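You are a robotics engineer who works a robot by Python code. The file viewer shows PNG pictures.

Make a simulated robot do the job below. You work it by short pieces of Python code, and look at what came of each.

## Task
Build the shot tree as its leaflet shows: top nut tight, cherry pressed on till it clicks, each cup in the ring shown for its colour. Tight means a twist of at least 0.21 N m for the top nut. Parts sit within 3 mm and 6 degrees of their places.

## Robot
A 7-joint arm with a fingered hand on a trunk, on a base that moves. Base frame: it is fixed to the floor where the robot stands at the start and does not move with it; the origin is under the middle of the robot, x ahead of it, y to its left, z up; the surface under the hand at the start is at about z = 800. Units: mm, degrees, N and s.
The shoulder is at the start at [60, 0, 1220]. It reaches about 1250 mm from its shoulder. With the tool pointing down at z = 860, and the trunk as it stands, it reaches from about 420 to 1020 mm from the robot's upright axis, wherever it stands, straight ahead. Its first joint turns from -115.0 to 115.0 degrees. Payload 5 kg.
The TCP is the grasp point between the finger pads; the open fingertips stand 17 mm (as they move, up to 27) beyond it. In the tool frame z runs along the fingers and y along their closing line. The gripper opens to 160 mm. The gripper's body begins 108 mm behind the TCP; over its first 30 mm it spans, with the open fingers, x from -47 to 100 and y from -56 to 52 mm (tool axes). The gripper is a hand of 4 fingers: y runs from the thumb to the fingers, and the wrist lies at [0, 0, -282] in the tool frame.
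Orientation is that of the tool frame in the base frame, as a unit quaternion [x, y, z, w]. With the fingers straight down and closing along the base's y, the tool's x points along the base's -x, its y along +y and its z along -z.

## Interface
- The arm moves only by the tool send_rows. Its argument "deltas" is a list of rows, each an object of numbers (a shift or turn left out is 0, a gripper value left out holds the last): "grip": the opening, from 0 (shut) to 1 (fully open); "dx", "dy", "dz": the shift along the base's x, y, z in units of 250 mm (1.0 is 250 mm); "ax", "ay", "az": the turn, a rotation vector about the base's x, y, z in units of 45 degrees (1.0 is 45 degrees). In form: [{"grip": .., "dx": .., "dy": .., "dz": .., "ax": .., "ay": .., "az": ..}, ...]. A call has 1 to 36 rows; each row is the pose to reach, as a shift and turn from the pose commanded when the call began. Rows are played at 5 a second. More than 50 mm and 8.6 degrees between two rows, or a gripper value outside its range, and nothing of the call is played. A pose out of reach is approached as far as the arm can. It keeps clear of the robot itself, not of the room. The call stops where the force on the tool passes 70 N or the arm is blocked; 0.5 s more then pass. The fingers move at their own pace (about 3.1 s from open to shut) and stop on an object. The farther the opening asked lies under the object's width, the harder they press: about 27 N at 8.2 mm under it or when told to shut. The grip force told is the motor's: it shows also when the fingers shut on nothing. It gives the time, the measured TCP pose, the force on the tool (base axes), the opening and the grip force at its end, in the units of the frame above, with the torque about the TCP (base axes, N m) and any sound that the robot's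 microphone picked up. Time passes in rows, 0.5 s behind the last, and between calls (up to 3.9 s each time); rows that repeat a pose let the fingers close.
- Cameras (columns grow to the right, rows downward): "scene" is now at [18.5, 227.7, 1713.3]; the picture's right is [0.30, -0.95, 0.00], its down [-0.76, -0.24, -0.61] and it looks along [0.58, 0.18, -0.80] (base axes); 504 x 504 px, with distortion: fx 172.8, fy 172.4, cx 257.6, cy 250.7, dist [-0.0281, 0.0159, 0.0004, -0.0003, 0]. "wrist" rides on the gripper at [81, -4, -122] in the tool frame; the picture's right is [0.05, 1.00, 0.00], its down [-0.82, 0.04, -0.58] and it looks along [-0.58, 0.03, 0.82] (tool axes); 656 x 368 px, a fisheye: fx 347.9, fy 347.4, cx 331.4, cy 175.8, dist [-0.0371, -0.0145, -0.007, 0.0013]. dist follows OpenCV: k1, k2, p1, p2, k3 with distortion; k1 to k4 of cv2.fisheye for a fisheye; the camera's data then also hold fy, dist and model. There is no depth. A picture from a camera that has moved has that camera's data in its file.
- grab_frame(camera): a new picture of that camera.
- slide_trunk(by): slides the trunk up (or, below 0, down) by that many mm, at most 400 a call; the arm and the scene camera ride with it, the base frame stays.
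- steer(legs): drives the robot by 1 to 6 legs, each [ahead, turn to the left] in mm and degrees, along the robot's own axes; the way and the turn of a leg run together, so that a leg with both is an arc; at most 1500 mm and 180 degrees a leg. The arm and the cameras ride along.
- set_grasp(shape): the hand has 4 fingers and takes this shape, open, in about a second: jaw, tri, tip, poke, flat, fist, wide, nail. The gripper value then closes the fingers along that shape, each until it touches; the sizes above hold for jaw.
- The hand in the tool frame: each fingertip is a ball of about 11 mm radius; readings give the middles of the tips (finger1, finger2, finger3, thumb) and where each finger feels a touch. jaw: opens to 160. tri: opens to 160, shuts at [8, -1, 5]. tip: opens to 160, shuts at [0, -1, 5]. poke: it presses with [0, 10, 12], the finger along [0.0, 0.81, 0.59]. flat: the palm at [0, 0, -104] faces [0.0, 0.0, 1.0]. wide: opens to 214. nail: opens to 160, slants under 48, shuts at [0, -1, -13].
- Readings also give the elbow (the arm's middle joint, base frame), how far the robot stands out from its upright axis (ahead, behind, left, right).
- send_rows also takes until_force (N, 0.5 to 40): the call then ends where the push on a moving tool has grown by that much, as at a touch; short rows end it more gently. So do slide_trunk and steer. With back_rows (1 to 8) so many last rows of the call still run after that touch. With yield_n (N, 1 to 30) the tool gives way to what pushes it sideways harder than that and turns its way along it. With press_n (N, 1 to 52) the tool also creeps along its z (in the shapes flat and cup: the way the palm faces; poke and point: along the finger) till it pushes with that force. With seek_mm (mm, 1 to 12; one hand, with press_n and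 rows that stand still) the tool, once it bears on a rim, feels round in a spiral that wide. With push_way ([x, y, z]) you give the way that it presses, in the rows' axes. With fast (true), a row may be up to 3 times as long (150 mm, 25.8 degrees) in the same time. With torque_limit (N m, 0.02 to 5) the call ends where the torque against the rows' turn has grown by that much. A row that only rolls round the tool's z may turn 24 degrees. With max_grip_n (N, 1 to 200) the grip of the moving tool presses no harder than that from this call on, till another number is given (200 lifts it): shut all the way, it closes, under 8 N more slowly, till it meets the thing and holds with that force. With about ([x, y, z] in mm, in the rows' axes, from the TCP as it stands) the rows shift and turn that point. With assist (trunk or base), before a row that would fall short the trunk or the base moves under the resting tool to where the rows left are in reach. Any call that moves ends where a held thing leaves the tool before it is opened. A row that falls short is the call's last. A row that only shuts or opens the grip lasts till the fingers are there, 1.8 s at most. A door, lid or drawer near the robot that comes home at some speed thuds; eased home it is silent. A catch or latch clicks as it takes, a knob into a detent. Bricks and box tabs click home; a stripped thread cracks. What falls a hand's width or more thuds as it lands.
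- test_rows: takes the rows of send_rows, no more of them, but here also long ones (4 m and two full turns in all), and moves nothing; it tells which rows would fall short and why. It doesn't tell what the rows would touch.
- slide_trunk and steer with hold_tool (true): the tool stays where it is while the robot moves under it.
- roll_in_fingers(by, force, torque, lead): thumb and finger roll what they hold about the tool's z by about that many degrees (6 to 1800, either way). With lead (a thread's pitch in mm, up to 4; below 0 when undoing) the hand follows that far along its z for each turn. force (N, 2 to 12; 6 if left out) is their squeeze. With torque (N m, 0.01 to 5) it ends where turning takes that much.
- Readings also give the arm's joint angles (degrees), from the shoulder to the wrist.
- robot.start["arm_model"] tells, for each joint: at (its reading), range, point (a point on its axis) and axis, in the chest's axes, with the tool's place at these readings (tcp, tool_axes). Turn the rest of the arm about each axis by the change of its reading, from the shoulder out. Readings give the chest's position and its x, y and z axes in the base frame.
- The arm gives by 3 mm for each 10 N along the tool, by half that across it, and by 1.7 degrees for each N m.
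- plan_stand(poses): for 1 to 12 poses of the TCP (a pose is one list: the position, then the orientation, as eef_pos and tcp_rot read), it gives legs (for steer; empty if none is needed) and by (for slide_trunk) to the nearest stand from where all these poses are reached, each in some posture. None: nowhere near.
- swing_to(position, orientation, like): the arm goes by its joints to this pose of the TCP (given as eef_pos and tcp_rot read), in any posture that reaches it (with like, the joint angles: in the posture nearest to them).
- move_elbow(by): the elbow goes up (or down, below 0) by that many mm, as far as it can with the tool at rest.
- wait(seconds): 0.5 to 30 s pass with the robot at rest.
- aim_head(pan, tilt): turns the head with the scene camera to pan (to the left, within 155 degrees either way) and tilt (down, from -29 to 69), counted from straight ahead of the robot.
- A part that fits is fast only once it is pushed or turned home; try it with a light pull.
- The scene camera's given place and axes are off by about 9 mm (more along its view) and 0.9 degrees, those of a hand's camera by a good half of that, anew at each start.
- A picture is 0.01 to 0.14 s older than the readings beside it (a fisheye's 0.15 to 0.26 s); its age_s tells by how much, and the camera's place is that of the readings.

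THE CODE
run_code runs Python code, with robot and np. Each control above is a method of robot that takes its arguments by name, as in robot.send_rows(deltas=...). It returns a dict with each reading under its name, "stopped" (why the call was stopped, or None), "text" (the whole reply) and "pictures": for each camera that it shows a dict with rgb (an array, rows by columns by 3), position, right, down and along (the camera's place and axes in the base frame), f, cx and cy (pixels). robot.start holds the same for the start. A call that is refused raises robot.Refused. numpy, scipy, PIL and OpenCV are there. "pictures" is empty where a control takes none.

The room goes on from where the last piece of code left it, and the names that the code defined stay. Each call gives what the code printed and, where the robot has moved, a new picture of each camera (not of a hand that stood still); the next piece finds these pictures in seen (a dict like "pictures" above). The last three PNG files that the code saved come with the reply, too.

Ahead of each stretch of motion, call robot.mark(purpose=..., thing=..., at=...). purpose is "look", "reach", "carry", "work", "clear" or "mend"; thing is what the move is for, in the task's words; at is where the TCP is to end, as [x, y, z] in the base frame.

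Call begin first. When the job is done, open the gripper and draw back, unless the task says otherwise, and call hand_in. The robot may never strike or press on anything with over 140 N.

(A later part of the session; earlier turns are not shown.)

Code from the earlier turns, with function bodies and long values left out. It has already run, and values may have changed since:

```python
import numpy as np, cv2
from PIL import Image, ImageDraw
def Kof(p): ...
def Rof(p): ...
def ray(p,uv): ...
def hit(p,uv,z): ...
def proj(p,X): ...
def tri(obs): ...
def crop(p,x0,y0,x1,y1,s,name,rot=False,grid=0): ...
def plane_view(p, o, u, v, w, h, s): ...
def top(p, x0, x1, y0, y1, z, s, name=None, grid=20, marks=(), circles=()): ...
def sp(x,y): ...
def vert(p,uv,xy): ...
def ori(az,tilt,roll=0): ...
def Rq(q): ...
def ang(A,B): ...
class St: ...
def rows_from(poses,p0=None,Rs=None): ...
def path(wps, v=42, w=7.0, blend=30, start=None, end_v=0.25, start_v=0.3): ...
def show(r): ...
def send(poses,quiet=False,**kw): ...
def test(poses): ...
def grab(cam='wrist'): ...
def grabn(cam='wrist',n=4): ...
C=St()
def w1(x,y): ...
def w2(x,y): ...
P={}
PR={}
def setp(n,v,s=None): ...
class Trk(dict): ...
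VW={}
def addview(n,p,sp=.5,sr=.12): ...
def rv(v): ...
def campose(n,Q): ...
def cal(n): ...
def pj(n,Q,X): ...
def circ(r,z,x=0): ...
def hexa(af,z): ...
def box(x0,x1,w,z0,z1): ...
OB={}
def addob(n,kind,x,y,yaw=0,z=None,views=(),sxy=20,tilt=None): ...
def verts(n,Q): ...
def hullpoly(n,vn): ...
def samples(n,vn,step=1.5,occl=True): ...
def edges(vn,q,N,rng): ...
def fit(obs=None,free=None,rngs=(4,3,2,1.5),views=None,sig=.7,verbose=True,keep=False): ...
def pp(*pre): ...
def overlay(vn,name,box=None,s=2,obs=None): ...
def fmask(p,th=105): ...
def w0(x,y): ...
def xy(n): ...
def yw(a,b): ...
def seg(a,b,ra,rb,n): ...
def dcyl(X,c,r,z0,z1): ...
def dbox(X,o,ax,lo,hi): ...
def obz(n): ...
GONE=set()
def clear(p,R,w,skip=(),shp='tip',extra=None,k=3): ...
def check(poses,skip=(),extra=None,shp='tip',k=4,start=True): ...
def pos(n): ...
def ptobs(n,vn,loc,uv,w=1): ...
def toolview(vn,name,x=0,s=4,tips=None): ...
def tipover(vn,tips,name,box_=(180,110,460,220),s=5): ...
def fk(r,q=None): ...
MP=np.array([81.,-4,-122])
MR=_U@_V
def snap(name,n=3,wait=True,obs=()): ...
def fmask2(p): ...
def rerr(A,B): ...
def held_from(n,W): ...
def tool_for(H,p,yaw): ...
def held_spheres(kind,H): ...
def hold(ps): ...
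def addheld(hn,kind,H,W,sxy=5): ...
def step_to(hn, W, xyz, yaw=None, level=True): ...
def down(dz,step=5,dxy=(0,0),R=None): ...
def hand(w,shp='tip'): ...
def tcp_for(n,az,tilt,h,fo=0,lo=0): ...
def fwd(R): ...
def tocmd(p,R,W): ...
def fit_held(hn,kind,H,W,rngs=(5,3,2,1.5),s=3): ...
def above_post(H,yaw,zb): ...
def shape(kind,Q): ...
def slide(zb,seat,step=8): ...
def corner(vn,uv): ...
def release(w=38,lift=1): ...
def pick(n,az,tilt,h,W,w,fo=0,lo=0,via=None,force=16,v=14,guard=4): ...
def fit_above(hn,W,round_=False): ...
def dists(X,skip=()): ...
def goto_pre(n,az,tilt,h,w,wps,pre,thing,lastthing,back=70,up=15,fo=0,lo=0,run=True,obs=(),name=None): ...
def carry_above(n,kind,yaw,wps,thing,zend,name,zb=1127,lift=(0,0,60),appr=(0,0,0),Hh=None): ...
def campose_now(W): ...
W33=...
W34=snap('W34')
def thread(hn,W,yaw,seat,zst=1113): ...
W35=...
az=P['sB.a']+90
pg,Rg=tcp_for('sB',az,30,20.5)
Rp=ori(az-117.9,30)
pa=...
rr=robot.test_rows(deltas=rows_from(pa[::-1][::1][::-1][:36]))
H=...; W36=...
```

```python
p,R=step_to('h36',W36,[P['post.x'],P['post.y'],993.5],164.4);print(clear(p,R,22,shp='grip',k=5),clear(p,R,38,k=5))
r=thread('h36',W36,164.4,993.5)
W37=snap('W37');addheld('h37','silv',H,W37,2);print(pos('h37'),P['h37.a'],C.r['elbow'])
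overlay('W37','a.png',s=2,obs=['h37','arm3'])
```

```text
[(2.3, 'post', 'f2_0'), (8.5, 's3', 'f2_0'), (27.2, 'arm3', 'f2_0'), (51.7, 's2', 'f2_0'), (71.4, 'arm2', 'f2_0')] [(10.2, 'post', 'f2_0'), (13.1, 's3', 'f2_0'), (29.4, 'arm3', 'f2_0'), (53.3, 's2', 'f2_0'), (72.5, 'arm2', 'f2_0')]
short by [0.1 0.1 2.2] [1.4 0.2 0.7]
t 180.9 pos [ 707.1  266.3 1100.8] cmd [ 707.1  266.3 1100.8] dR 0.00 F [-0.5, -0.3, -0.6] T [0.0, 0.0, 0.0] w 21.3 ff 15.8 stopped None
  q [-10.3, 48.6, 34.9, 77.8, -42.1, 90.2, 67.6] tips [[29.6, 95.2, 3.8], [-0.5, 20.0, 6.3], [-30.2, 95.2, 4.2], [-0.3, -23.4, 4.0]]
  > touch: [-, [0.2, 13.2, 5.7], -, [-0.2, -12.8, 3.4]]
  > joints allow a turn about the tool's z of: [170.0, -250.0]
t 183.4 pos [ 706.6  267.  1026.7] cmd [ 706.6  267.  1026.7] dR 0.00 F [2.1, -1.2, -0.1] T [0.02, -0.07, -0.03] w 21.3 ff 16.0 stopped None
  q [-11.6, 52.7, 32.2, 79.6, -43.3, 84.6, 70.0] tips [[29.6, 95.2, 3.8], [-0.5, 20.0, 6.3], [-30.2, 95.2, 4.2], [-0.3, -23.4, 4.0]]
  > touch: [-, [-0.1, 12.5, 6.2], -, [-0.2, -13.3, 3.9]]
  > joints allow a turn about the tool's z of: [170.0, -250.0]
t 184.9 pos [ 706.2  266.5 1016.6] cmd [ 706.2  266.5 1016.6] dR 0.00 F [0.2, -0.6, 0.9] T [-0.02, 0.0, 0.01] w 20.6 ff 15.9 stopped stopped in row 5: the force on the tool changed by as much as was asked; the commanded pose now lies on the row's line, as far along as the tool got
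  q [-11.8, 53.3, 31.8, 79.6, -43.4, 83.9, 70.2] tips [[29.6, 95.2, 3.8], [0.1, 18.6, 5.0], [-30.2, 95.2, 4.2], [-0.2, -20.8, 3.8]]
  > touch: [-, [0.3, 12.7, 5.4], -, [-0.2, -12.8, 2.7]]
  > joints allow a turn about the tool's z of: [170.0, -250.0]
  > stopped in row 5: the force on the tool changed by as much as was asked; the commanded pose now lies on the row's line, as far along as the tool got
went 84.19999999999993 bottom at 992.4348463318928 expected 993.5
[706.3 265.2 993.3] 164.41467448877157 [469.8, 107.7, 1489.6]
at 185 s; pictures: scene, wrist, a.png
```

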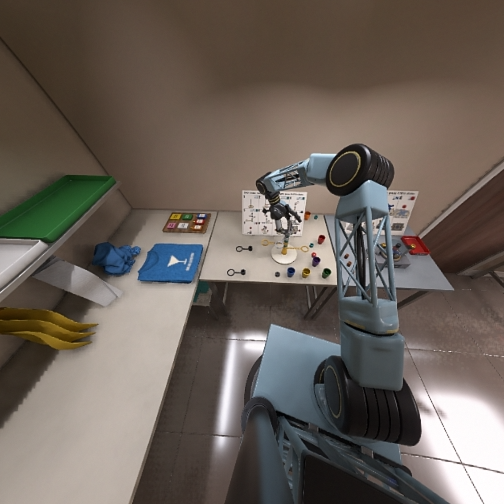

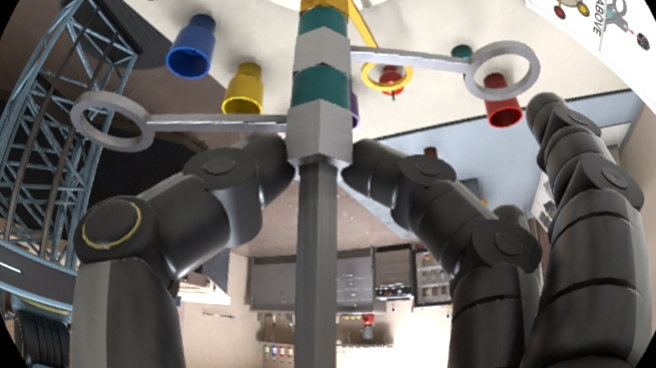

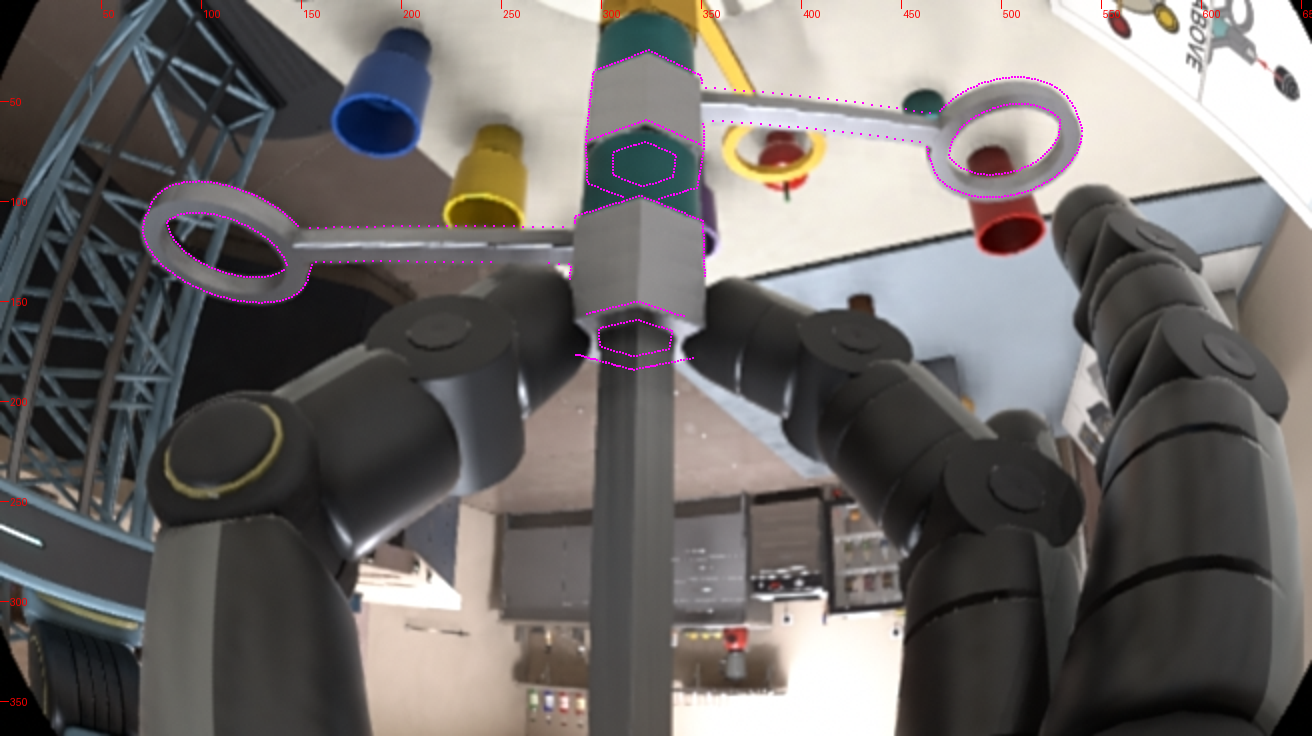

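```python
GONE.discard('arm4');setp('arm4.z',993.4,1)
for n in('h36','h37'): OB[n]['views']=[]
res=[]
for t in(0,8,15,22,30):
  for az in range(-180,180,6):
    p,R=tcp_for('sp2',az,t,16.5);c=clear(p,R,36,skip=('sp2','table'),shp='grip',k=2)
    res.append((c[0][0],t,az,c))
for x in sorted(res,reverse=True)[:22]: print(x[1:])
```

```text
(0, 156, [(22.2, 'cherry', 'gidle-30'), (23.6, 'red', 'gidle30')])
(15, 150, [(18.6, 'red', 'gidle30'), (20.2, 'cherry', 'gidle-30')])
(8, 150, [(17.6, 'cherry', 'gidle-30'), (24.1, 'red', 'gidle30')])
(8, 156, [(17.4, 'red', 'gidle30'), (26.1, 'cherry', 'gidle-30')])
(0, 162, [(16.5, 'red', 'gidle30'), (30.4, 'cherry', 'gidle-30')])
(8, -6, [(16.2, 'leaflet', 'gidle-30'), (16.3, 'post', 'gidle30')])
(30, 144, [(14.2, 'red', 'gidle30'), (15.0, 'cherry', 'gidle-30')])
(22, -12, [(14.0, 'leaflet', 'gidle-30'), (17.2, 'arm1', 'gidle30')])
(0, -78, [(14.0, 'cherry', 'th_1'), (16.0, 'red', 'gidle-30')])
(0, 150, [(13.8, 'cherry', 'gidle-30'), (30.2, 'red', 'gidle30')])
(22, 150, [(13.6, 'red', 'gidle30'), (22.4, 'cherry', 'gidle-30')])
(22, 144, [(13.4, 'cherry', 'gidle-30'), (19.7, 'red', 'gidle30')])
(0, -6, [(13.2, 'leaflet', 'gidle-30'), (17.9, 'red', 'th_1')])
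(15, -6, [(12.9, 'post', 'idle30'), (18.1, 'arm1', 'gidle30')])
(15, 156, [(12.3, 'red', 'gidle30'), (29.0, 'cherry', 'gidle-30')])
(15, 144, [(11.3, 'cherry', 'gidle-30'), (25.1, 'red', 'gidle30')])
(15, -12, [(10.9, 'leaflet', 'gidle-30'), (23.1, 'post', 'idle30')])
(8, 162, [(10.8, 'red', 'gidle30'), (34.6, 'cherry', 'gidle-30')])
(0, 0, [(10.5, 'post', 'gidle30'), (12.5, 'red', 'th_1')])
(0, 168, [(9.6, 'red', 'gidle30'), (38.5, 'cherry', 'gidle-30')])
(22, -6, [(9.4, 'post', 'idle30'), (9.6, 'arm1', 'gidle30')])
(30, -18, [(9.3, 'arm1', 'cam'), (10.0, 'leaflet', 'gidle-30')])
at 185 s; pictures: none, as the robot has not moved
```

```python
p,R=tcp_for('sp2',-8,12,16.5);print(clear(p,R,36,skip=('sp2','table'),shp='grip',k=4))
args=('sp2',-8,12,16.5,37,[([735,340,1170],(-90,27)),([790,110,1160],(-25,16)),([812,50,990],(-8,12)),([815,62,900],(-8,12))],np.array([-6,-8,50.]),'fourth spacer','second middle (silver) arm')
goto_pre(*args,back=55,up=35,run=False)
```

```text
[(15.0, 'leaflet', 'gidle-30'), (17.6, 'post', 'idle30'), (23.9, 'arm1', 'gidle30'), (25.0, 'red', 'th_0')]
rows 26 clear [(-1.3, 'arm4', 'f2_0', 0), (5.4, 'post', 'f2_0', 0), (10.7, 's3', 'f2_0', 0), (19.8, 'arm3', 'idle30', 22), (29.0, 'red', 'th_0', 25)]
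rows 22 clear [(19.8, 'arm3', 'idle30', 17), (29.0, 'red', 'th_0', 20), (35.5, 'sp2', 'f2_0', 20), (36.1, 'post', 'th_0', 4), (48.5, 'leaflet', 'idle-30', 20)]
every row is in reach
fingertips at the last pose, as now bent (base frame): [[803.0, 191.0, 863.0], [821.0, 111.0, 869.0], [861.0, 183.0, 876.0], [815.0, 72.0, 871.0]]
rows 7 clear [(4.5, 'table', 'f2_0', 5), (5.9, 'sp2', 'f2_0', 3), (17.6, 'post', 'idle30', 5), (17.8, 'leaflet', 'idle-30', 5)]
at 185 s; pictures: scene, wrist
```

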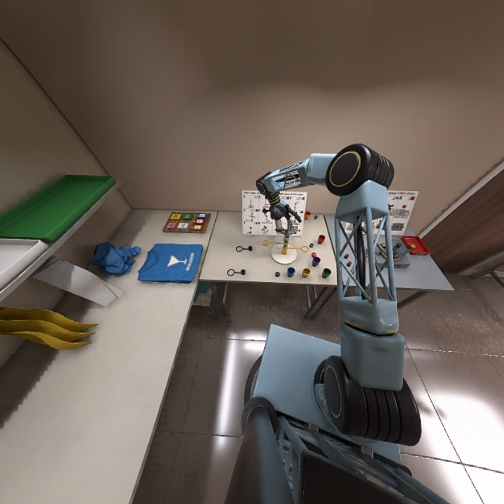

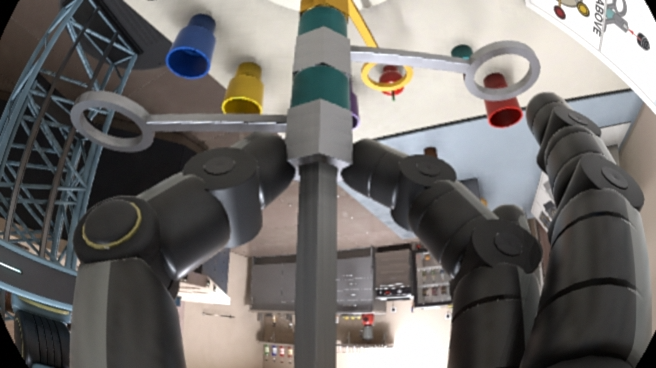

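```python
W38=goto_pre(*args,back=55,up=35,name='W38',obs=('red',))
```

```text
rows 26 clear [(-1.3, 'arm4', 'f2_0', 0), (5.4, 'post', 'f2_0', 0), (10.7, 's3', 'f2_0', 0), (19.8, 'arm3', 'idle30', 22), (29.0, 'red', 'th_0', 25)]
rows 22 clear [(19.8, 'arm3', 'idle30', 17), (29.0, 'red', 'th_0', 20), (35.5, 'sp2', 'f2_0', 20), (36.1, 'post', 'th_0', 4), (48.5, 'leaflet', 'idle-30', 20)]
every row is in reach
fingertips at the last pose, as now bent (base frame): [[803.0, 191.0, 863.0], [821.0, 111.0, 869.0], [861.0, 183.0, 876.0], [815.0, 72.0, 871.0]]
rows 7 clear [(4.5, 'table', 'f2_0', 5), (5.9, 'sp2', 'f2_0', 3), (17.6, 'post', 'idle30', 5), (17.8, 'leaflet', 'idle-30', 5)]
t 192.8 pos [819.4  94.7 872.5] cmd [817.2  93.2 873.3] dR 0.10 F [-0.4, 0.4, 0.3] T [0.02, 0.02, 0.0] w 35.5 ff 0.1 stopped None
  q [20.9, 60.2, 43.2, 95.2, -68.6, 41.6, -24.8] tips [[30.3, 124.7, -15.6], [-0.2, 30.0, 6.2], [-29.7, 121.8, -11.8], [-0.2, -30.8, 3.9]]
  > joints allow a turn about the tool's z of: [290.0, -150.0]
sp2/W38 0.36 red/W38 0.45
W38.tx=-0.51(0.36) W38.rx=0.10(0.10) W38.ty=-0.69(0.34) W38.ry=-0.13(0.10) W38.tz=-0.43(0.38) W38.rz=0.03(0.10)
sp2.x=824.34(0.25) sp2.y=100.14(0.29)
bias [2.7 3.3 0.2] [-0.  -0.2  0.2] [489.5, -132.1, 1442.5]
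at 193 s; pictures: scene, wrist, a.png
```

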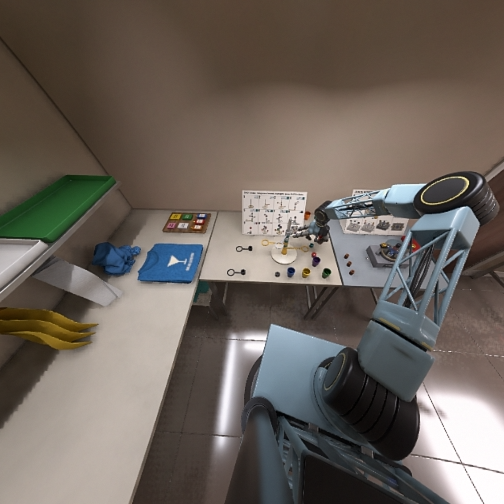

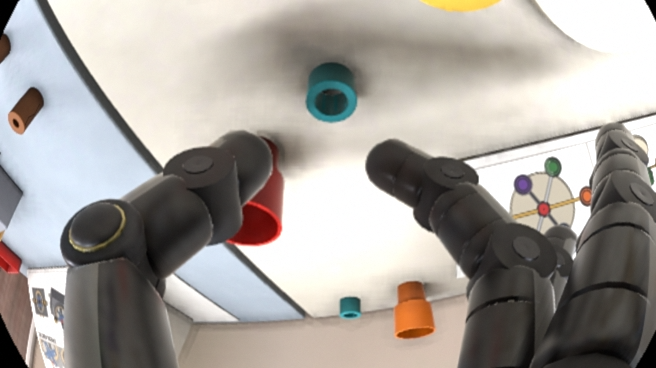

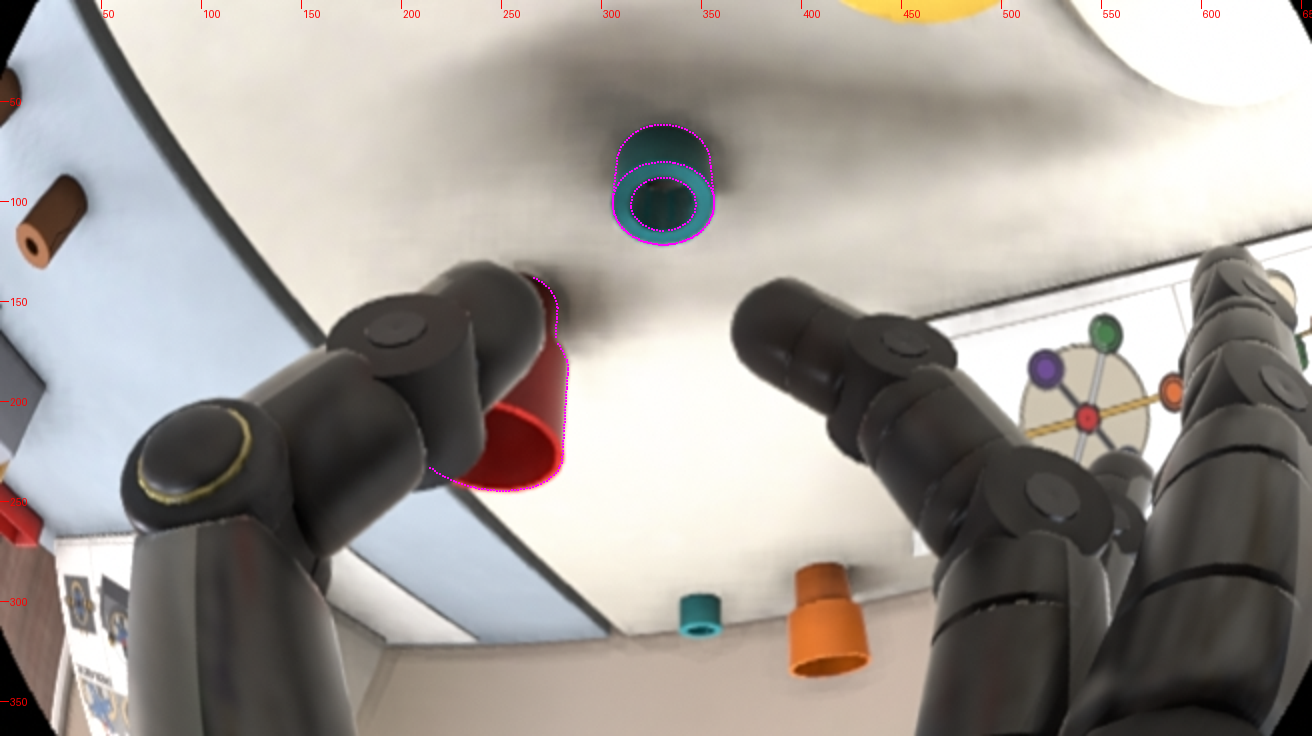

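```python
def truetool(W):
    o,Rc=campose(W['name'],P);t=np.array([P['cw.t'+k] for k in 'xyz']);Rm=rv([P['cw.r'+k] for k in 'xyz'])
    Rraw=Rc@Rm.T;Rt=Rraw@MR.T;return o-Rraw@t-Rt@MP,Rt
def tocmd(p,R,W,k=.75):
    pt,Rt=truetool(W);b=pt-W['cmd'];b[:2]*=k;return p-b,(W['cmdR']@Rt.T)@R
print(truetool(W38)[0]-W38['cmd'])
if pick('sp2',-8,12,16.5,W38,38,via=np.array([0,0,24])):
    W39,H=carry_above('sp2','sp',18,[([812,55,930],0),([795,70,1060],.2),([760,170,1175],.7)],'fourth spacer onto the post',1038,'W39',lift=(-3,-8,62),appr=(8,-20,0))
```

```text
[ 1.6  2.6 -0.2]
t 196.1 pos [821.6  98.5 824.9] cmd [822.2  99.3 823.4] dR 0.41 F [0.4, -0.3, 0.2] T [-0.02, -0.02, 0.01] w 36.6 ff 0.0 stopped None
  q [18.8, 64.0, 40.5, 93.3, -71.7, 39.3, -22.4] tips [[30.3, 124.7, -15.6], [-0.2, 30.0, 6.2], [-29.7, 121.8, -11.8], [0.1, -31.5, 3.7]]
  > joints allow a turn about the tool's z of: [290.0, -150.0]
t 197.6 pos [821.7  98.5 824.9] cmd [822.2  99.3 823.4] dR 0.26 F [0.2, 0.7, 0.1] T [-0.01, -0.01, 0.02] w 20.5 ff 15.9 stopped None
  q [18.8, 64.0, 40.5, 93.3, -71.7, 39.3, -22.4] tips [[29.6, 109.2, -3.8], [-0.3, 19.4, 5.9], [-29.6, 110.1, -3.6], [0.1, -20.9, 2.8]]
  > mean force: [0.04, 0.16, 0.21]
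  > touch: [-, [-0.6, 12.7, 6.0], -, [0.4, -11.3, 3.0]]
  > joints allow a turn about the tool's z of: [290.0, -150.0]
H [ 4.5  1.1 23.9]
rows 18 clear [(-3.5, 'table', 'held', 0), (2.2, 'post', 'held', 17), (17.8, 'arm3', 'idle30', 3), (18.4, 'leaflet', 'gidle-30', 0), (23.9, 'arm1', 'gidle30', 0), (26.9, 'red', 'th_0', 1), (47.1, 'cherry', 'th_1', 0)]
t 201.8 pos [ 706.   263.5 1147.6] cmd [ 704.8  264.3 1149.3] dR 0.16 F [-0.1, 0.0, -0.4] T [-0.01, 0.01, -0.02] w 20.4 ff 15.8 stopped None
  q [22.3, 40.2, 65.3, 101.9, -50.6, 57.2, -39.0] tips [[30.7, 97.7, 4.7], [-0.3, 19.4, 5.9], [-30.7, 95.0, 5.1], [0.1, -20.9, 2.8]]
  > touch: [-, [-0.6, 13.5, 6.1], -, [0.6, -11.7, 2.9]]
  > joints allow a turn about the tool's z of: [300.0, -140.0]
h39/W39 0.75 post/W39 0.48
depth off pinch line -0.1985108486083151
W39.tx=-0.08(0.32) W39.rx=-0.04(0.08) W39.ty=0.09(0.46) W39.ry=0.03(0.09) W39.tz=0.02(0.49) W39.rz=0.04(0.11)
h39.x=707.03(0.99) h39.y=264.39(0.40) h39.z=1124.60(0.98) h39.u=0.13(1.59) h39.v=-0.31(1.29)
offset to post [-0.3  0.6]
H [ 4.3 -0.1 24.5] bias [ 1.2 -0.1  0. ]
at 202 s; pictures: scene, wrist, a.png
```

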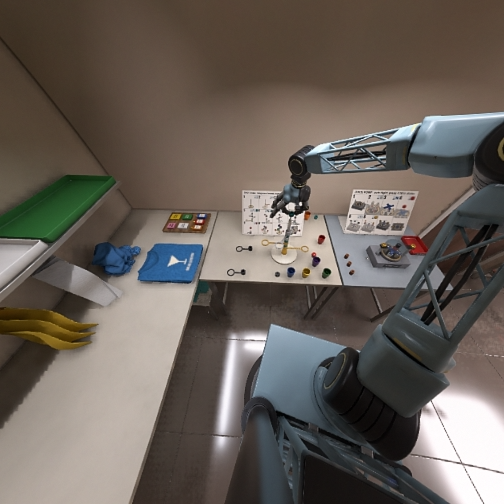

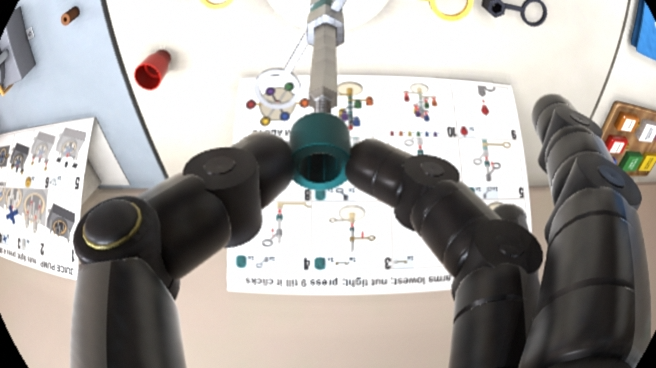

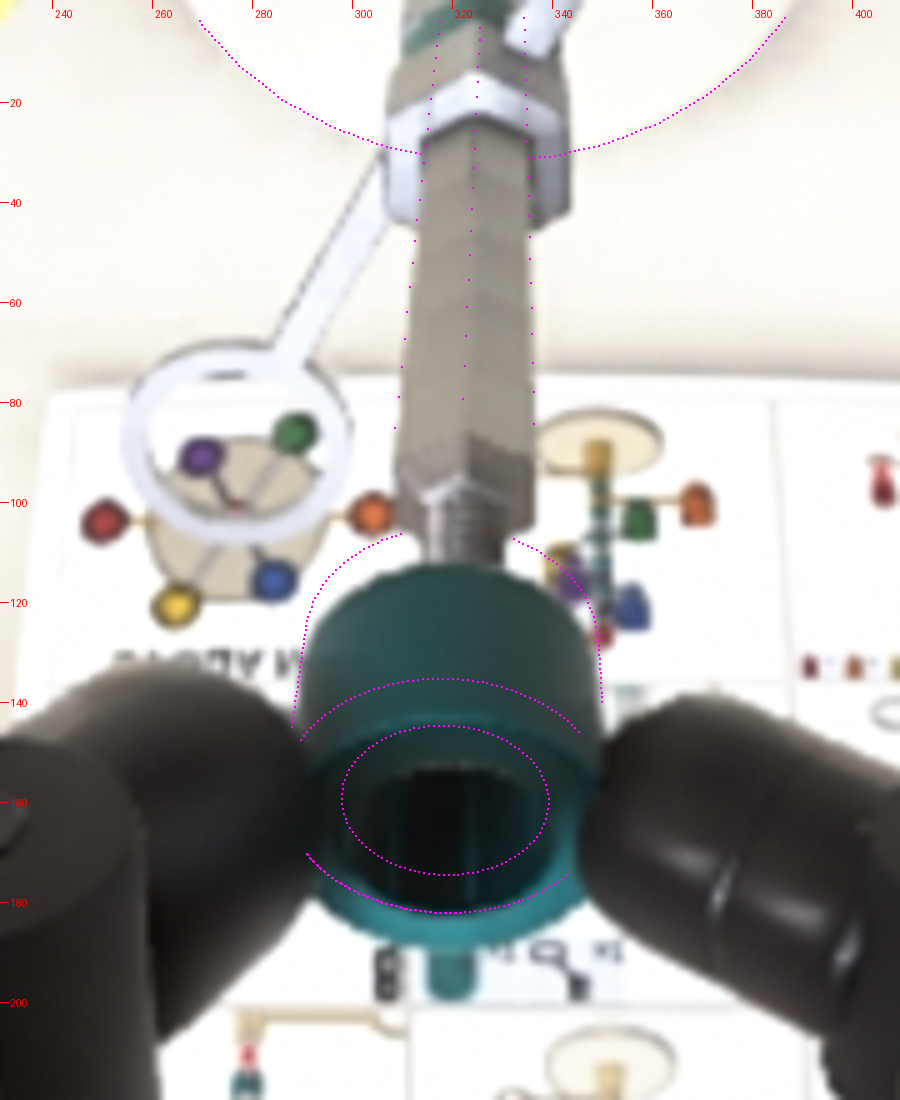

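```python
P['h39.z']+=3.5;P['h39.x']+=.3;PR['h39.z']=(P['h39.z'],3)
H=fit_above('h39',W39,True);print(H[0])
overlay('W39','a.png',(230,0,410,220),5)
```

```text
h39/W39 0.38 post/W39 0.48
depth off pinch line 1.1961112775664702
W39.tx=-0.11(0.30) W39.rx=-0.04(0.08) W39.ty=0.08(0.46) W39.ry=0.03(0.09) W39.tz=-0.00(0.49) W39.rz=0.04(0.10)
h39.x=707.70(0.66) h39.y=264.44(0.26) h39.z=1127.96(0.67) h39.u=-0.68(1.02) h39.v=0.07(0.78)
offset to post [-1.   0.6]
[ 2.9 -0.1 21.3]
at 202 s; pictures: a.png
```

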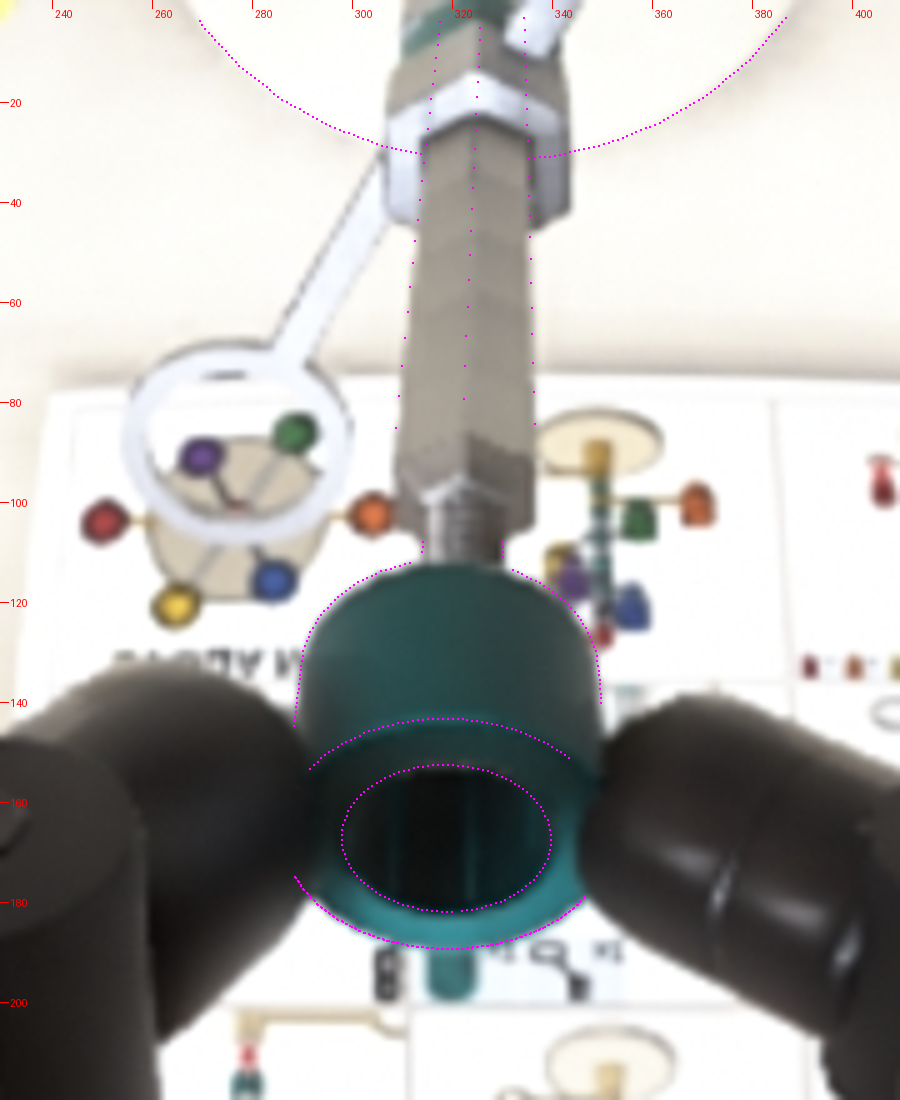

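```python
r=thread('h39',W39,None,1017.4)
W40=snap('W40');addheld('h40','sp',H,W40,2);print(pos('h40'),C.r['elbow'])
overlay('W40','a.png',s=2,obs=['h40','arm4','arm3'])
addob('s4','sp',P['post.x'],P['post.y'],z=(1017.4,1))
for n in('h39','h40'): OB[n]['views']=[]
for n in('bA','bB'):
  for t in(0,15,30):
    for k in range(-3,3):
        az=(P[n+'.a']+30+60*k+180)%360-180;p,R=tcp_for(n,az,t,19);c=clear(p,R,35,skip=(n,'table'),shp='grip',k=2)
        if c[0][0]>12: print(n,t,round(az),c)
```

```text
short by [ 1.   0.6 -1.2] [ 1.4  0.3 -1.3]
t 205.8 pos [ 705.   265.2 1098. ] cmd [ 705.   265.2 1098. ] dR 0.00 F [1.6, 0.3, 0.8] T [0.01, 0.01, 0.04] w 20.4 ff 15.5 stopped None
  q [20.4, 42.1, 61.4, 104.9, -54.1, 51.7, -35.7] tips [[30.7, 97.7, 4.7], [-0.3, 19.4, 5.9], [-30.7, 95.0, 5.1], [0.1, -20.9, 2.8]]
  > touch: [-, [-0.4, 13.1, 6.4], -, [1.4, -12.0, 3.1]]
  > joints allow a turn about the tool's z of: [300.0, -150.0]
t 207.7 pos [ 703.7  264.2 1044.2] cmd [ 703.7  264.2 1044.2] dR 0.00 F [-0.4, 0.8, -0.4] T [-0.02, -0.02, 0.0] w 20.4 ff 15.8 stopped None
  q [17.6, 44.6, 56.7, 106.5, -58.1, 47.3, -32.4] tips [[30.7, 97.7, 4.7], [-0.3, 19.4, 5.9], [-30.7, 95.0, 5.1], [0.1, -20.9, 2.8]]
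  > touch: [-, [-0.8, 12.8, 6.2], -, [1.3, -12.2, 3.3]]
  > joints allow a turn about the tool's z of: [300.0, -150.0]
t 209.0 pos [ 703.8  264.5 1038.3] cmd [ 703.8  264.5 1038.3] dR 0.00 F [0.0, 0.0, 1.4] T [-0.02, 0.0, -0.02] w 20.7 ff 16.1 stopped stopped in row 5: the force on the tool changed by as much as was asked; the commanded pose now lies on the row's line, as far along as the tool got
  q [17.2, 44.8, 56.1, 106.7, -58.5, 46.7, -32.0] tips [[30.7, 97.7, 4.7], [-0.3, 19.4, 5.9], [-30.7, 95.0, 5.1], [-0.1, -21.8, 2.9]]
  > touch: [-, [-1.5, 11.5, 5.9], -, [1.1, -12.5, 3.3]]
  > joints allow a turn about the tool's z of: [300.0, -150.0]
  > stopped in row 5: the force on the tool changed by as much as was asked; the commanded pose now lies on the row's line, as far along as the tool got
went 59.700000000000045 bottom at 1018.6344060827123 expected 1017.4
[ 705.6  265.7 1018.8] [425.4, -75.8, 1556.5]
bA 0 74 [(20.8, 'arm2', 'cam'), (38.1, 'bB', 'idle30')]
bA 15 -46 [(14.1, 'leaflet', 'idle-30'), (50.5, 'arm2', 'palm')]
bA 30 -46 [(20.0, 'leaflet', 'idle-30'), (67.5, 'arm2', 'th_1')]
bB 0 -46 [(40.2, 'bA', 'idle-30'), (121.0, 'arm2', 'idle-30')]
bB 0 14 [(116.3, 'arm2', 'palm'), (126.8, 'arm4', 'palm')]
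bB 0 74 [(104.4, 'arm2', 'th_1'), (109.2, 'arm4', 'cam')]
bB 0 134 [(77.5, 'arm2', 'cam'), (92.2, 'arm4', 'cam')]
bB 0 -166 [(66.5, 'nut', 'idle-30'), (86.3, 'post', 'idle30')]
bB 0 -106 [(38.0, 'bA', 'idle30'), (68.5, 'arm2', 'idle-30')]
bB 15 -46 [(47.0, 'bA', 'idle-30'), (137.8, 'arm2', 'gidle-30')]
bB 15 14 [(129.3, 'bA', 'gidle-30'), (131.2, 'nut', 'th_1')]
bB 15 74 [(101.2, 'arm4', 'palm'), (102.5, 'arm2', 'th_1')]
bB 15 134 [(47.1, 'arm2', 'cam'), (78.1, 'arm4', 'cam')]
bB 15 -166 [(66.9, 'nut', 'idle-30'), (72.7, 'arm2', 'cam')]
bB 15 -106 [(33.7, 'bA', 'idle30'), (64.4, 'arm2', 'idle-30')]
bB 30 -46 [(53.4, 'bA', 'idle-30'), (143.9, 'arm2', 'gidle-30')]
bB 30 14 [(130.4, 'nut', 'th_1'), (133.5, 'bA', 'gidle-30')]
bB 30 74 [(77.1, 'nut', 'cam'), (86.3, 'arm4', 'wrist')]
bB 30 134 [(21.4, 'arm4', 'wrist'), (23.9, 'arm2', 'cam')]
bB 30 -166 [(52.3, 'bA', 'cam'), (65.8, 'arm2', 'cam')]
bB 30 -106 [(32.3, 'bA', 'idle30'), (61.8, 'arm2', 'idle-30')]
at 210 s; pictures: scene, wrist, a.png
```

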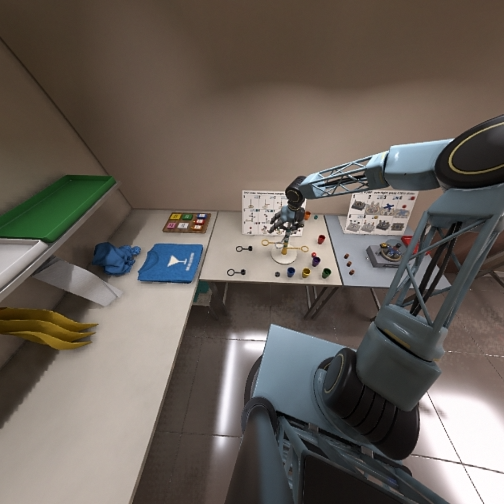

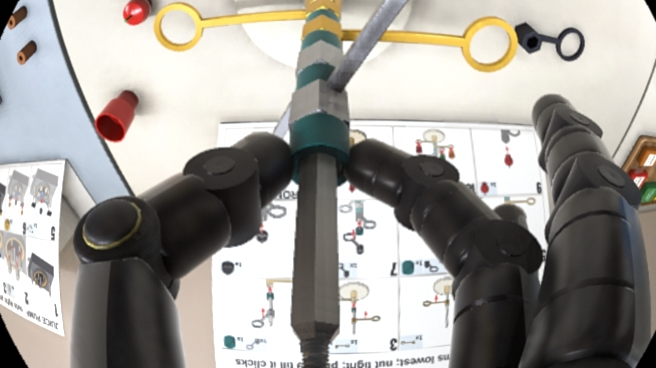

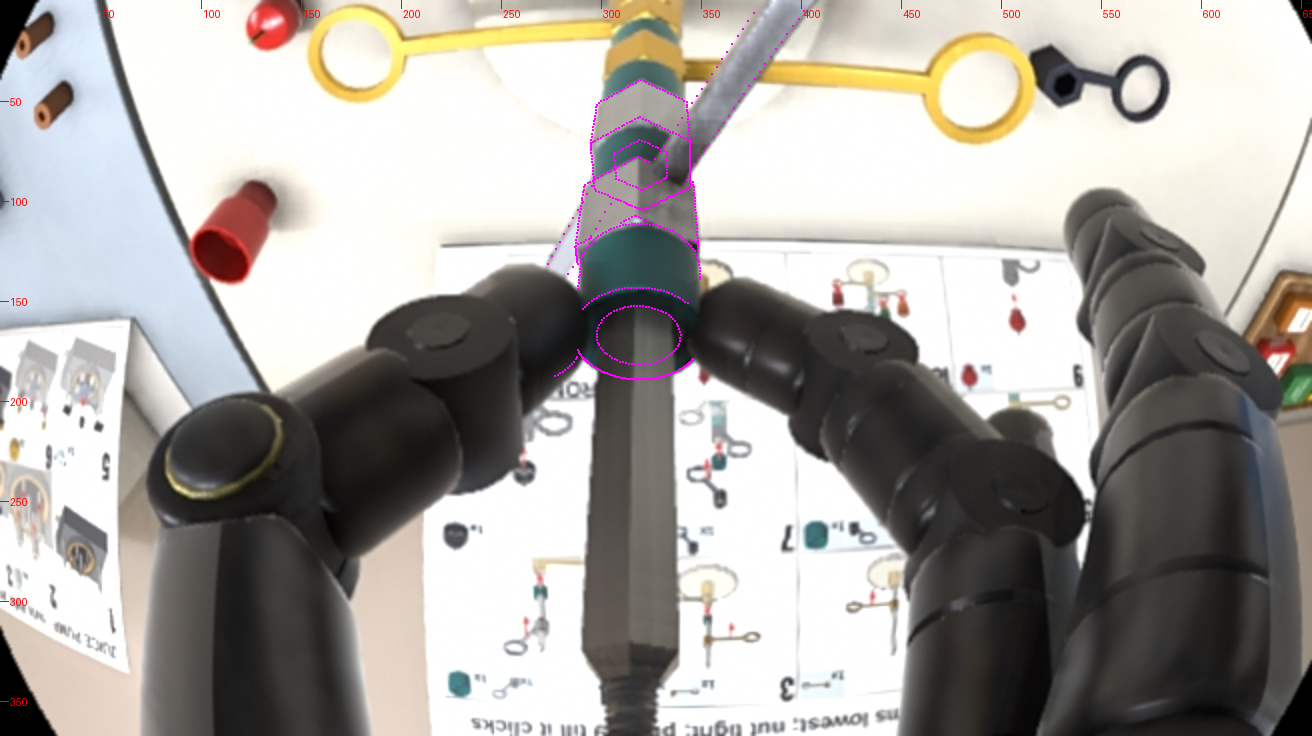

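```python
az=P['bB.a']-30
args=('bB',az,20,18,37,[([590,370,1120],(35,16)),([490,440,980],(65,20))],-ori(az,20)[:,2]*50,'first short (black) arm','fourth spacer')
pg,Rg=tcp_for('bB',az,20,18);rel=release();f=fwd(C.R);p0=C.p.copy()
goto_pre(*args,back=55,up=50,run=False)
```

```text
rows 17 clear [(1.2, 's4', 'f2_0', 0), (6.2, 'post', 'f2_0', 0), (7.6, 'arm4', 'f2_0', 0), (30.2, 's3', 'f2_0', 0), (34.1, 'bB', 'f2_0', 16)]
rows 13 clear [(34.1, 'bB', 'f2_0', 11), (40.7, 'post', 'th_0', 0), (53.0, 'table', 'f2_0', 11), (56.6, 's4', 'th_0', 0), (71.7, 'arm4', 'th_0', 0)]
every row is in reach
fingertips at the last pose, as now bent (base frame): [[385.0, 452.0, 858.0], [468.0, 459.0, 866.0], [404.0, 506.0, 878.0], [508.0, 446.0, 869.0]]
rows 6 clear [(5.0, 'bB', 'th_0', 3), (6.1, 'table', 'f2_0', 4), (88.9, 'arm4', 'palm', 0), (97.4, 'nut', 'cam', 4)]
at 210 s; pictures: scene, wrist
```

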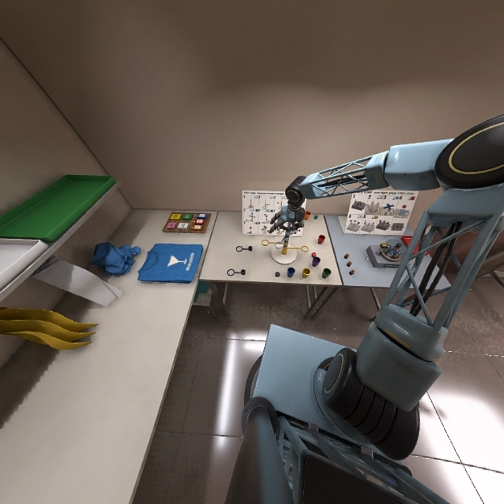

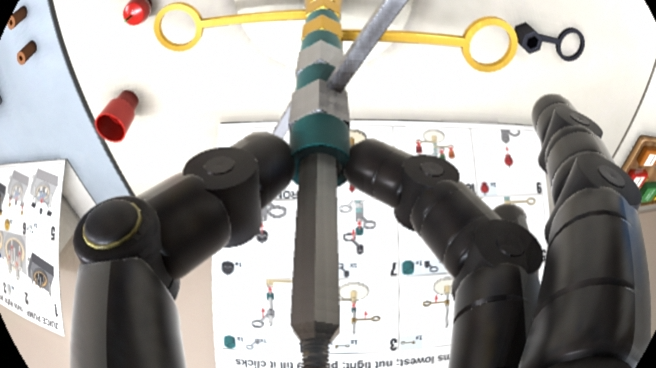

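```python
W41=goto_pre(*args,back=55,up=50,name='W41')
```

```text
rows 17 clear [(1.2, 's4', 'f2_0', 0), (6.2, 'post', 'f2_0', 0), (7.6, 'arm4', 'f2_0', 0), (30.2, 's3', 'f2_0', 0), (34.1, 'bB', 'f2_0', 16)]
rows 13 clear [(34.1, 'bB', 'f2_0', 11), (40.7, 'post', 'th_0', 0), (53.0, 'table', 'f2_0', 11), (56.6, 's4', 'th_0', 0), (71.7, 'arm4', 'th_0', 0)]
every row is in reach
fingertips at the last pose, as now bent (base frame): [[385.0, 452.0, 858.0], [468.0, 459.0, 866.0], [404.0, 506.0, 878.0], [508.0, 446.0, 869.0]]
rows 6 clear [(5.0, 'bB', 'th_0', 3), (6.1, 'table', 'f2_0', 4), (88.9, 'arm4', 'palm', 0), (97.4, 'nut', 'cam', 4)]
t 215.1 pos [487.2 452.5 873. ] cmd [486.7 451.8 871.5] dR 0.18 F [0.0, 0.3, -0.6] T [0.01, 0.0, -0.01] w 38.3 ff 0.0 stopped None
  q [-0.4, 57.3, 51.1, 121.7, -96.6, 27.0, -42.1] tips [[29.7, 124.5, -14.8], [-0.6, 28.9, 6.2], [-30.1, 125.0, -15.5], [-0.1, -30.6, 4.4]]
  > joints allow a turn about the tool's z of: [220.0, -130.0]
bB/W41 0.30
W41.tx=0.41(0.40) W41.rx=0.04(0.09) W41.ty=-0.16(0.37) W41.ry=0.08(0.10) W41.tz=-0.11(0.45) W41.rz=0.01(0.12)
bB.x=493.38(0.44) bB.y=469.82(0.51) bB.a=104.18(0.22)
bias [ 1.8 -0.   1. ] [ 0.1 -0.2 -0. ] [495.4, 35.0, 1467.2]
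at 216 s; pictures: scene, wrist, a.png
```

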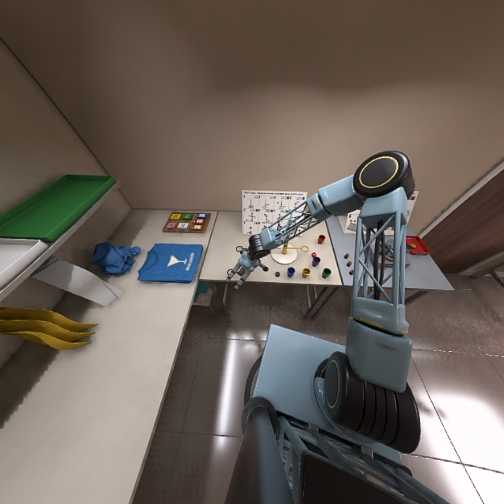

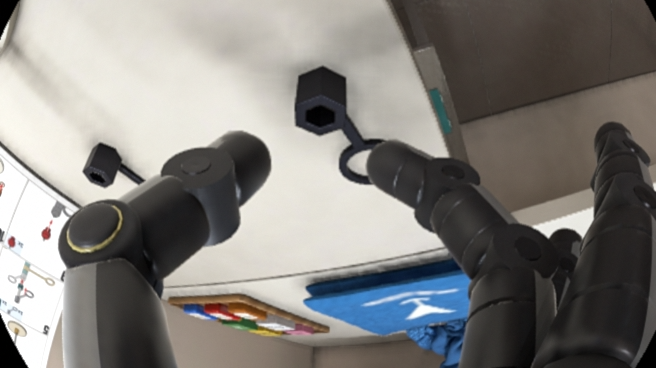

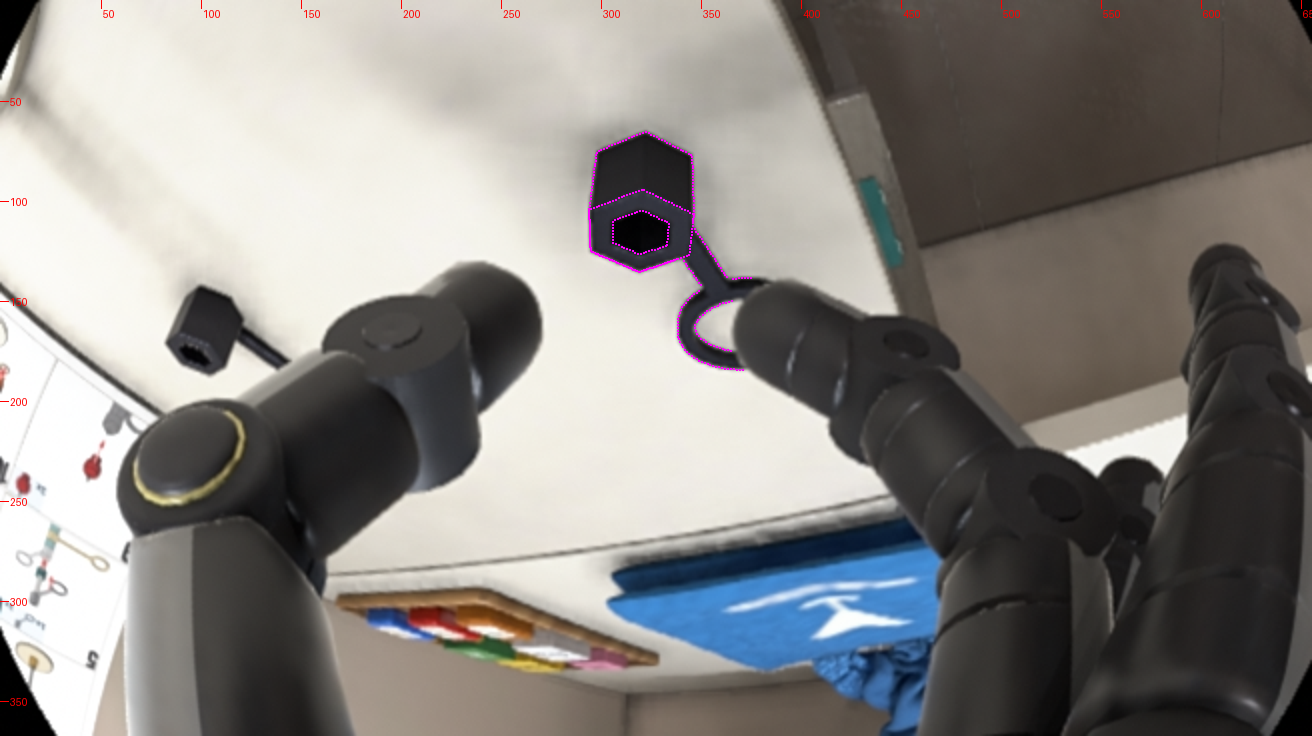

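```python
az=P['bB.a']-30
if pick('bB',az,20,18,W41,37):
    W42,H=carry_above('bB','blak',44.4,[([540,420,1120],.45)],'first short (black) arm onto the post',1060,'W42',lift=(0,-3,70),appr=(-30,20,4))
    I=Image.fromarray((255*(W42['rgb']/255.)**.55).astype(np.uint8));VW['W42']['rgb0']=W42['rgb'];W42['rgb']=np.array(I);overlay('W42','a.png',(230,0,430,240),5);W42['rgb']=W42['rgb0']
```

```text
t 218.1 pos [491.4 468.9 823.6] cmd [491.1 468.6 823.5] dR 0.21 F [1.0, 0.5, 0.0] T [0.01, -0.06, 0.03] w 38.3 ff 0.0 stopped None
  q [-3.3, 62.8, 48.7, 118.0, -101.4, 27.6, -39.4] tips [[29.7, 124.5, -14.8], [-0.6, 28.9, 6.2], [-30.1, 125.0, -15.5], [-0.1, -30.6, 4.4]]
  > joints allow a turn about the tool's z of: [230.0, -210.0]
t 219.4 pos [491.5 468.7 823.9] cmd [491.1 468.6 823.5] dR 0.21 F [0.5, -0.4, 0.2] T [-0.04, 0.0, 0.04] w 24.2 ff 15.8 stopped None
  q [-3.3, 62.7, 48.7, 118.0, -101.5, 27.6, -39.3] tips [[29.3, 117.9, -9.9], [0.2, 20.3, 4.9], [-31.0, 117.6, -9.0], [0.1, -22.8, 2.7]]
  > mean force: [0.17, -0.15, 0.03]
  > touch: [-, [-0.3, 13.0, 4.6], -, [-0.1, -12.9, 3.1]]
  > joints allow a turn about the tool's z of: [230.0, -210.0]
H [ 7.7 -1.5 22.6]
rows 19 clear [(-3.0, 'table', 'held', 0), (2.3, 'post', 'held', 18), (82.6, 's4', 'held', 18), (91.1, 'arm4', 'th_1', 4), (99.7, 'nut', 'cam', 0), (99.8, 'arm2', 'th_1', 2), (123.3, 'bA', 'th_1', 0)]
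t 223.7 pos [ 704.6  263.9 1149.9] cmd [ 705.1  264.2 1148.9] dR 0.15 F [-0.3, -0.1, -0.2] T [-0.01, -0.03, -0.02] w 24.0 ff 15.8 stopped None
  q [23.9, 35.5, 63.6, 108.2, -54.6, 46.2, -37.9] tips [[30.1, 94.3, 3.5], [0.2, 20.3, 4.9], [-29.6, 94.9, 4.5], [0.1, -22.8, 2.7]]
  > touch: [-, [0.0, 13.3, 5.6], -, [-0.4, -13.2, 2.7]]
  > joints allow a turn about the tool's z of: [300.0, -140.0]
h42/W42 0.33 post/W42 0.35
W42.tx=0.24(0.29) W42.rx=0.01(0.12) W42.ty=-0.04(0.49) W42.ry=0.03(0.10) W42.tz=-0.03(0.48) W42.rz=0.00(0.11)
h42.x=706.60(0.74) h42.y=264.04(0.26) h42.a=43.83(0.29) h42.z=1127.51(0.68) h42.u=-0.30(0.58) h42.v=1.28(0.48)
offset to post [0.2 1. ]
H [ 6.6 -0.3 22.3] bias [ 0.3 -0.6  1.8]
at 224 s; pictures: scene, wrist, a.png
```

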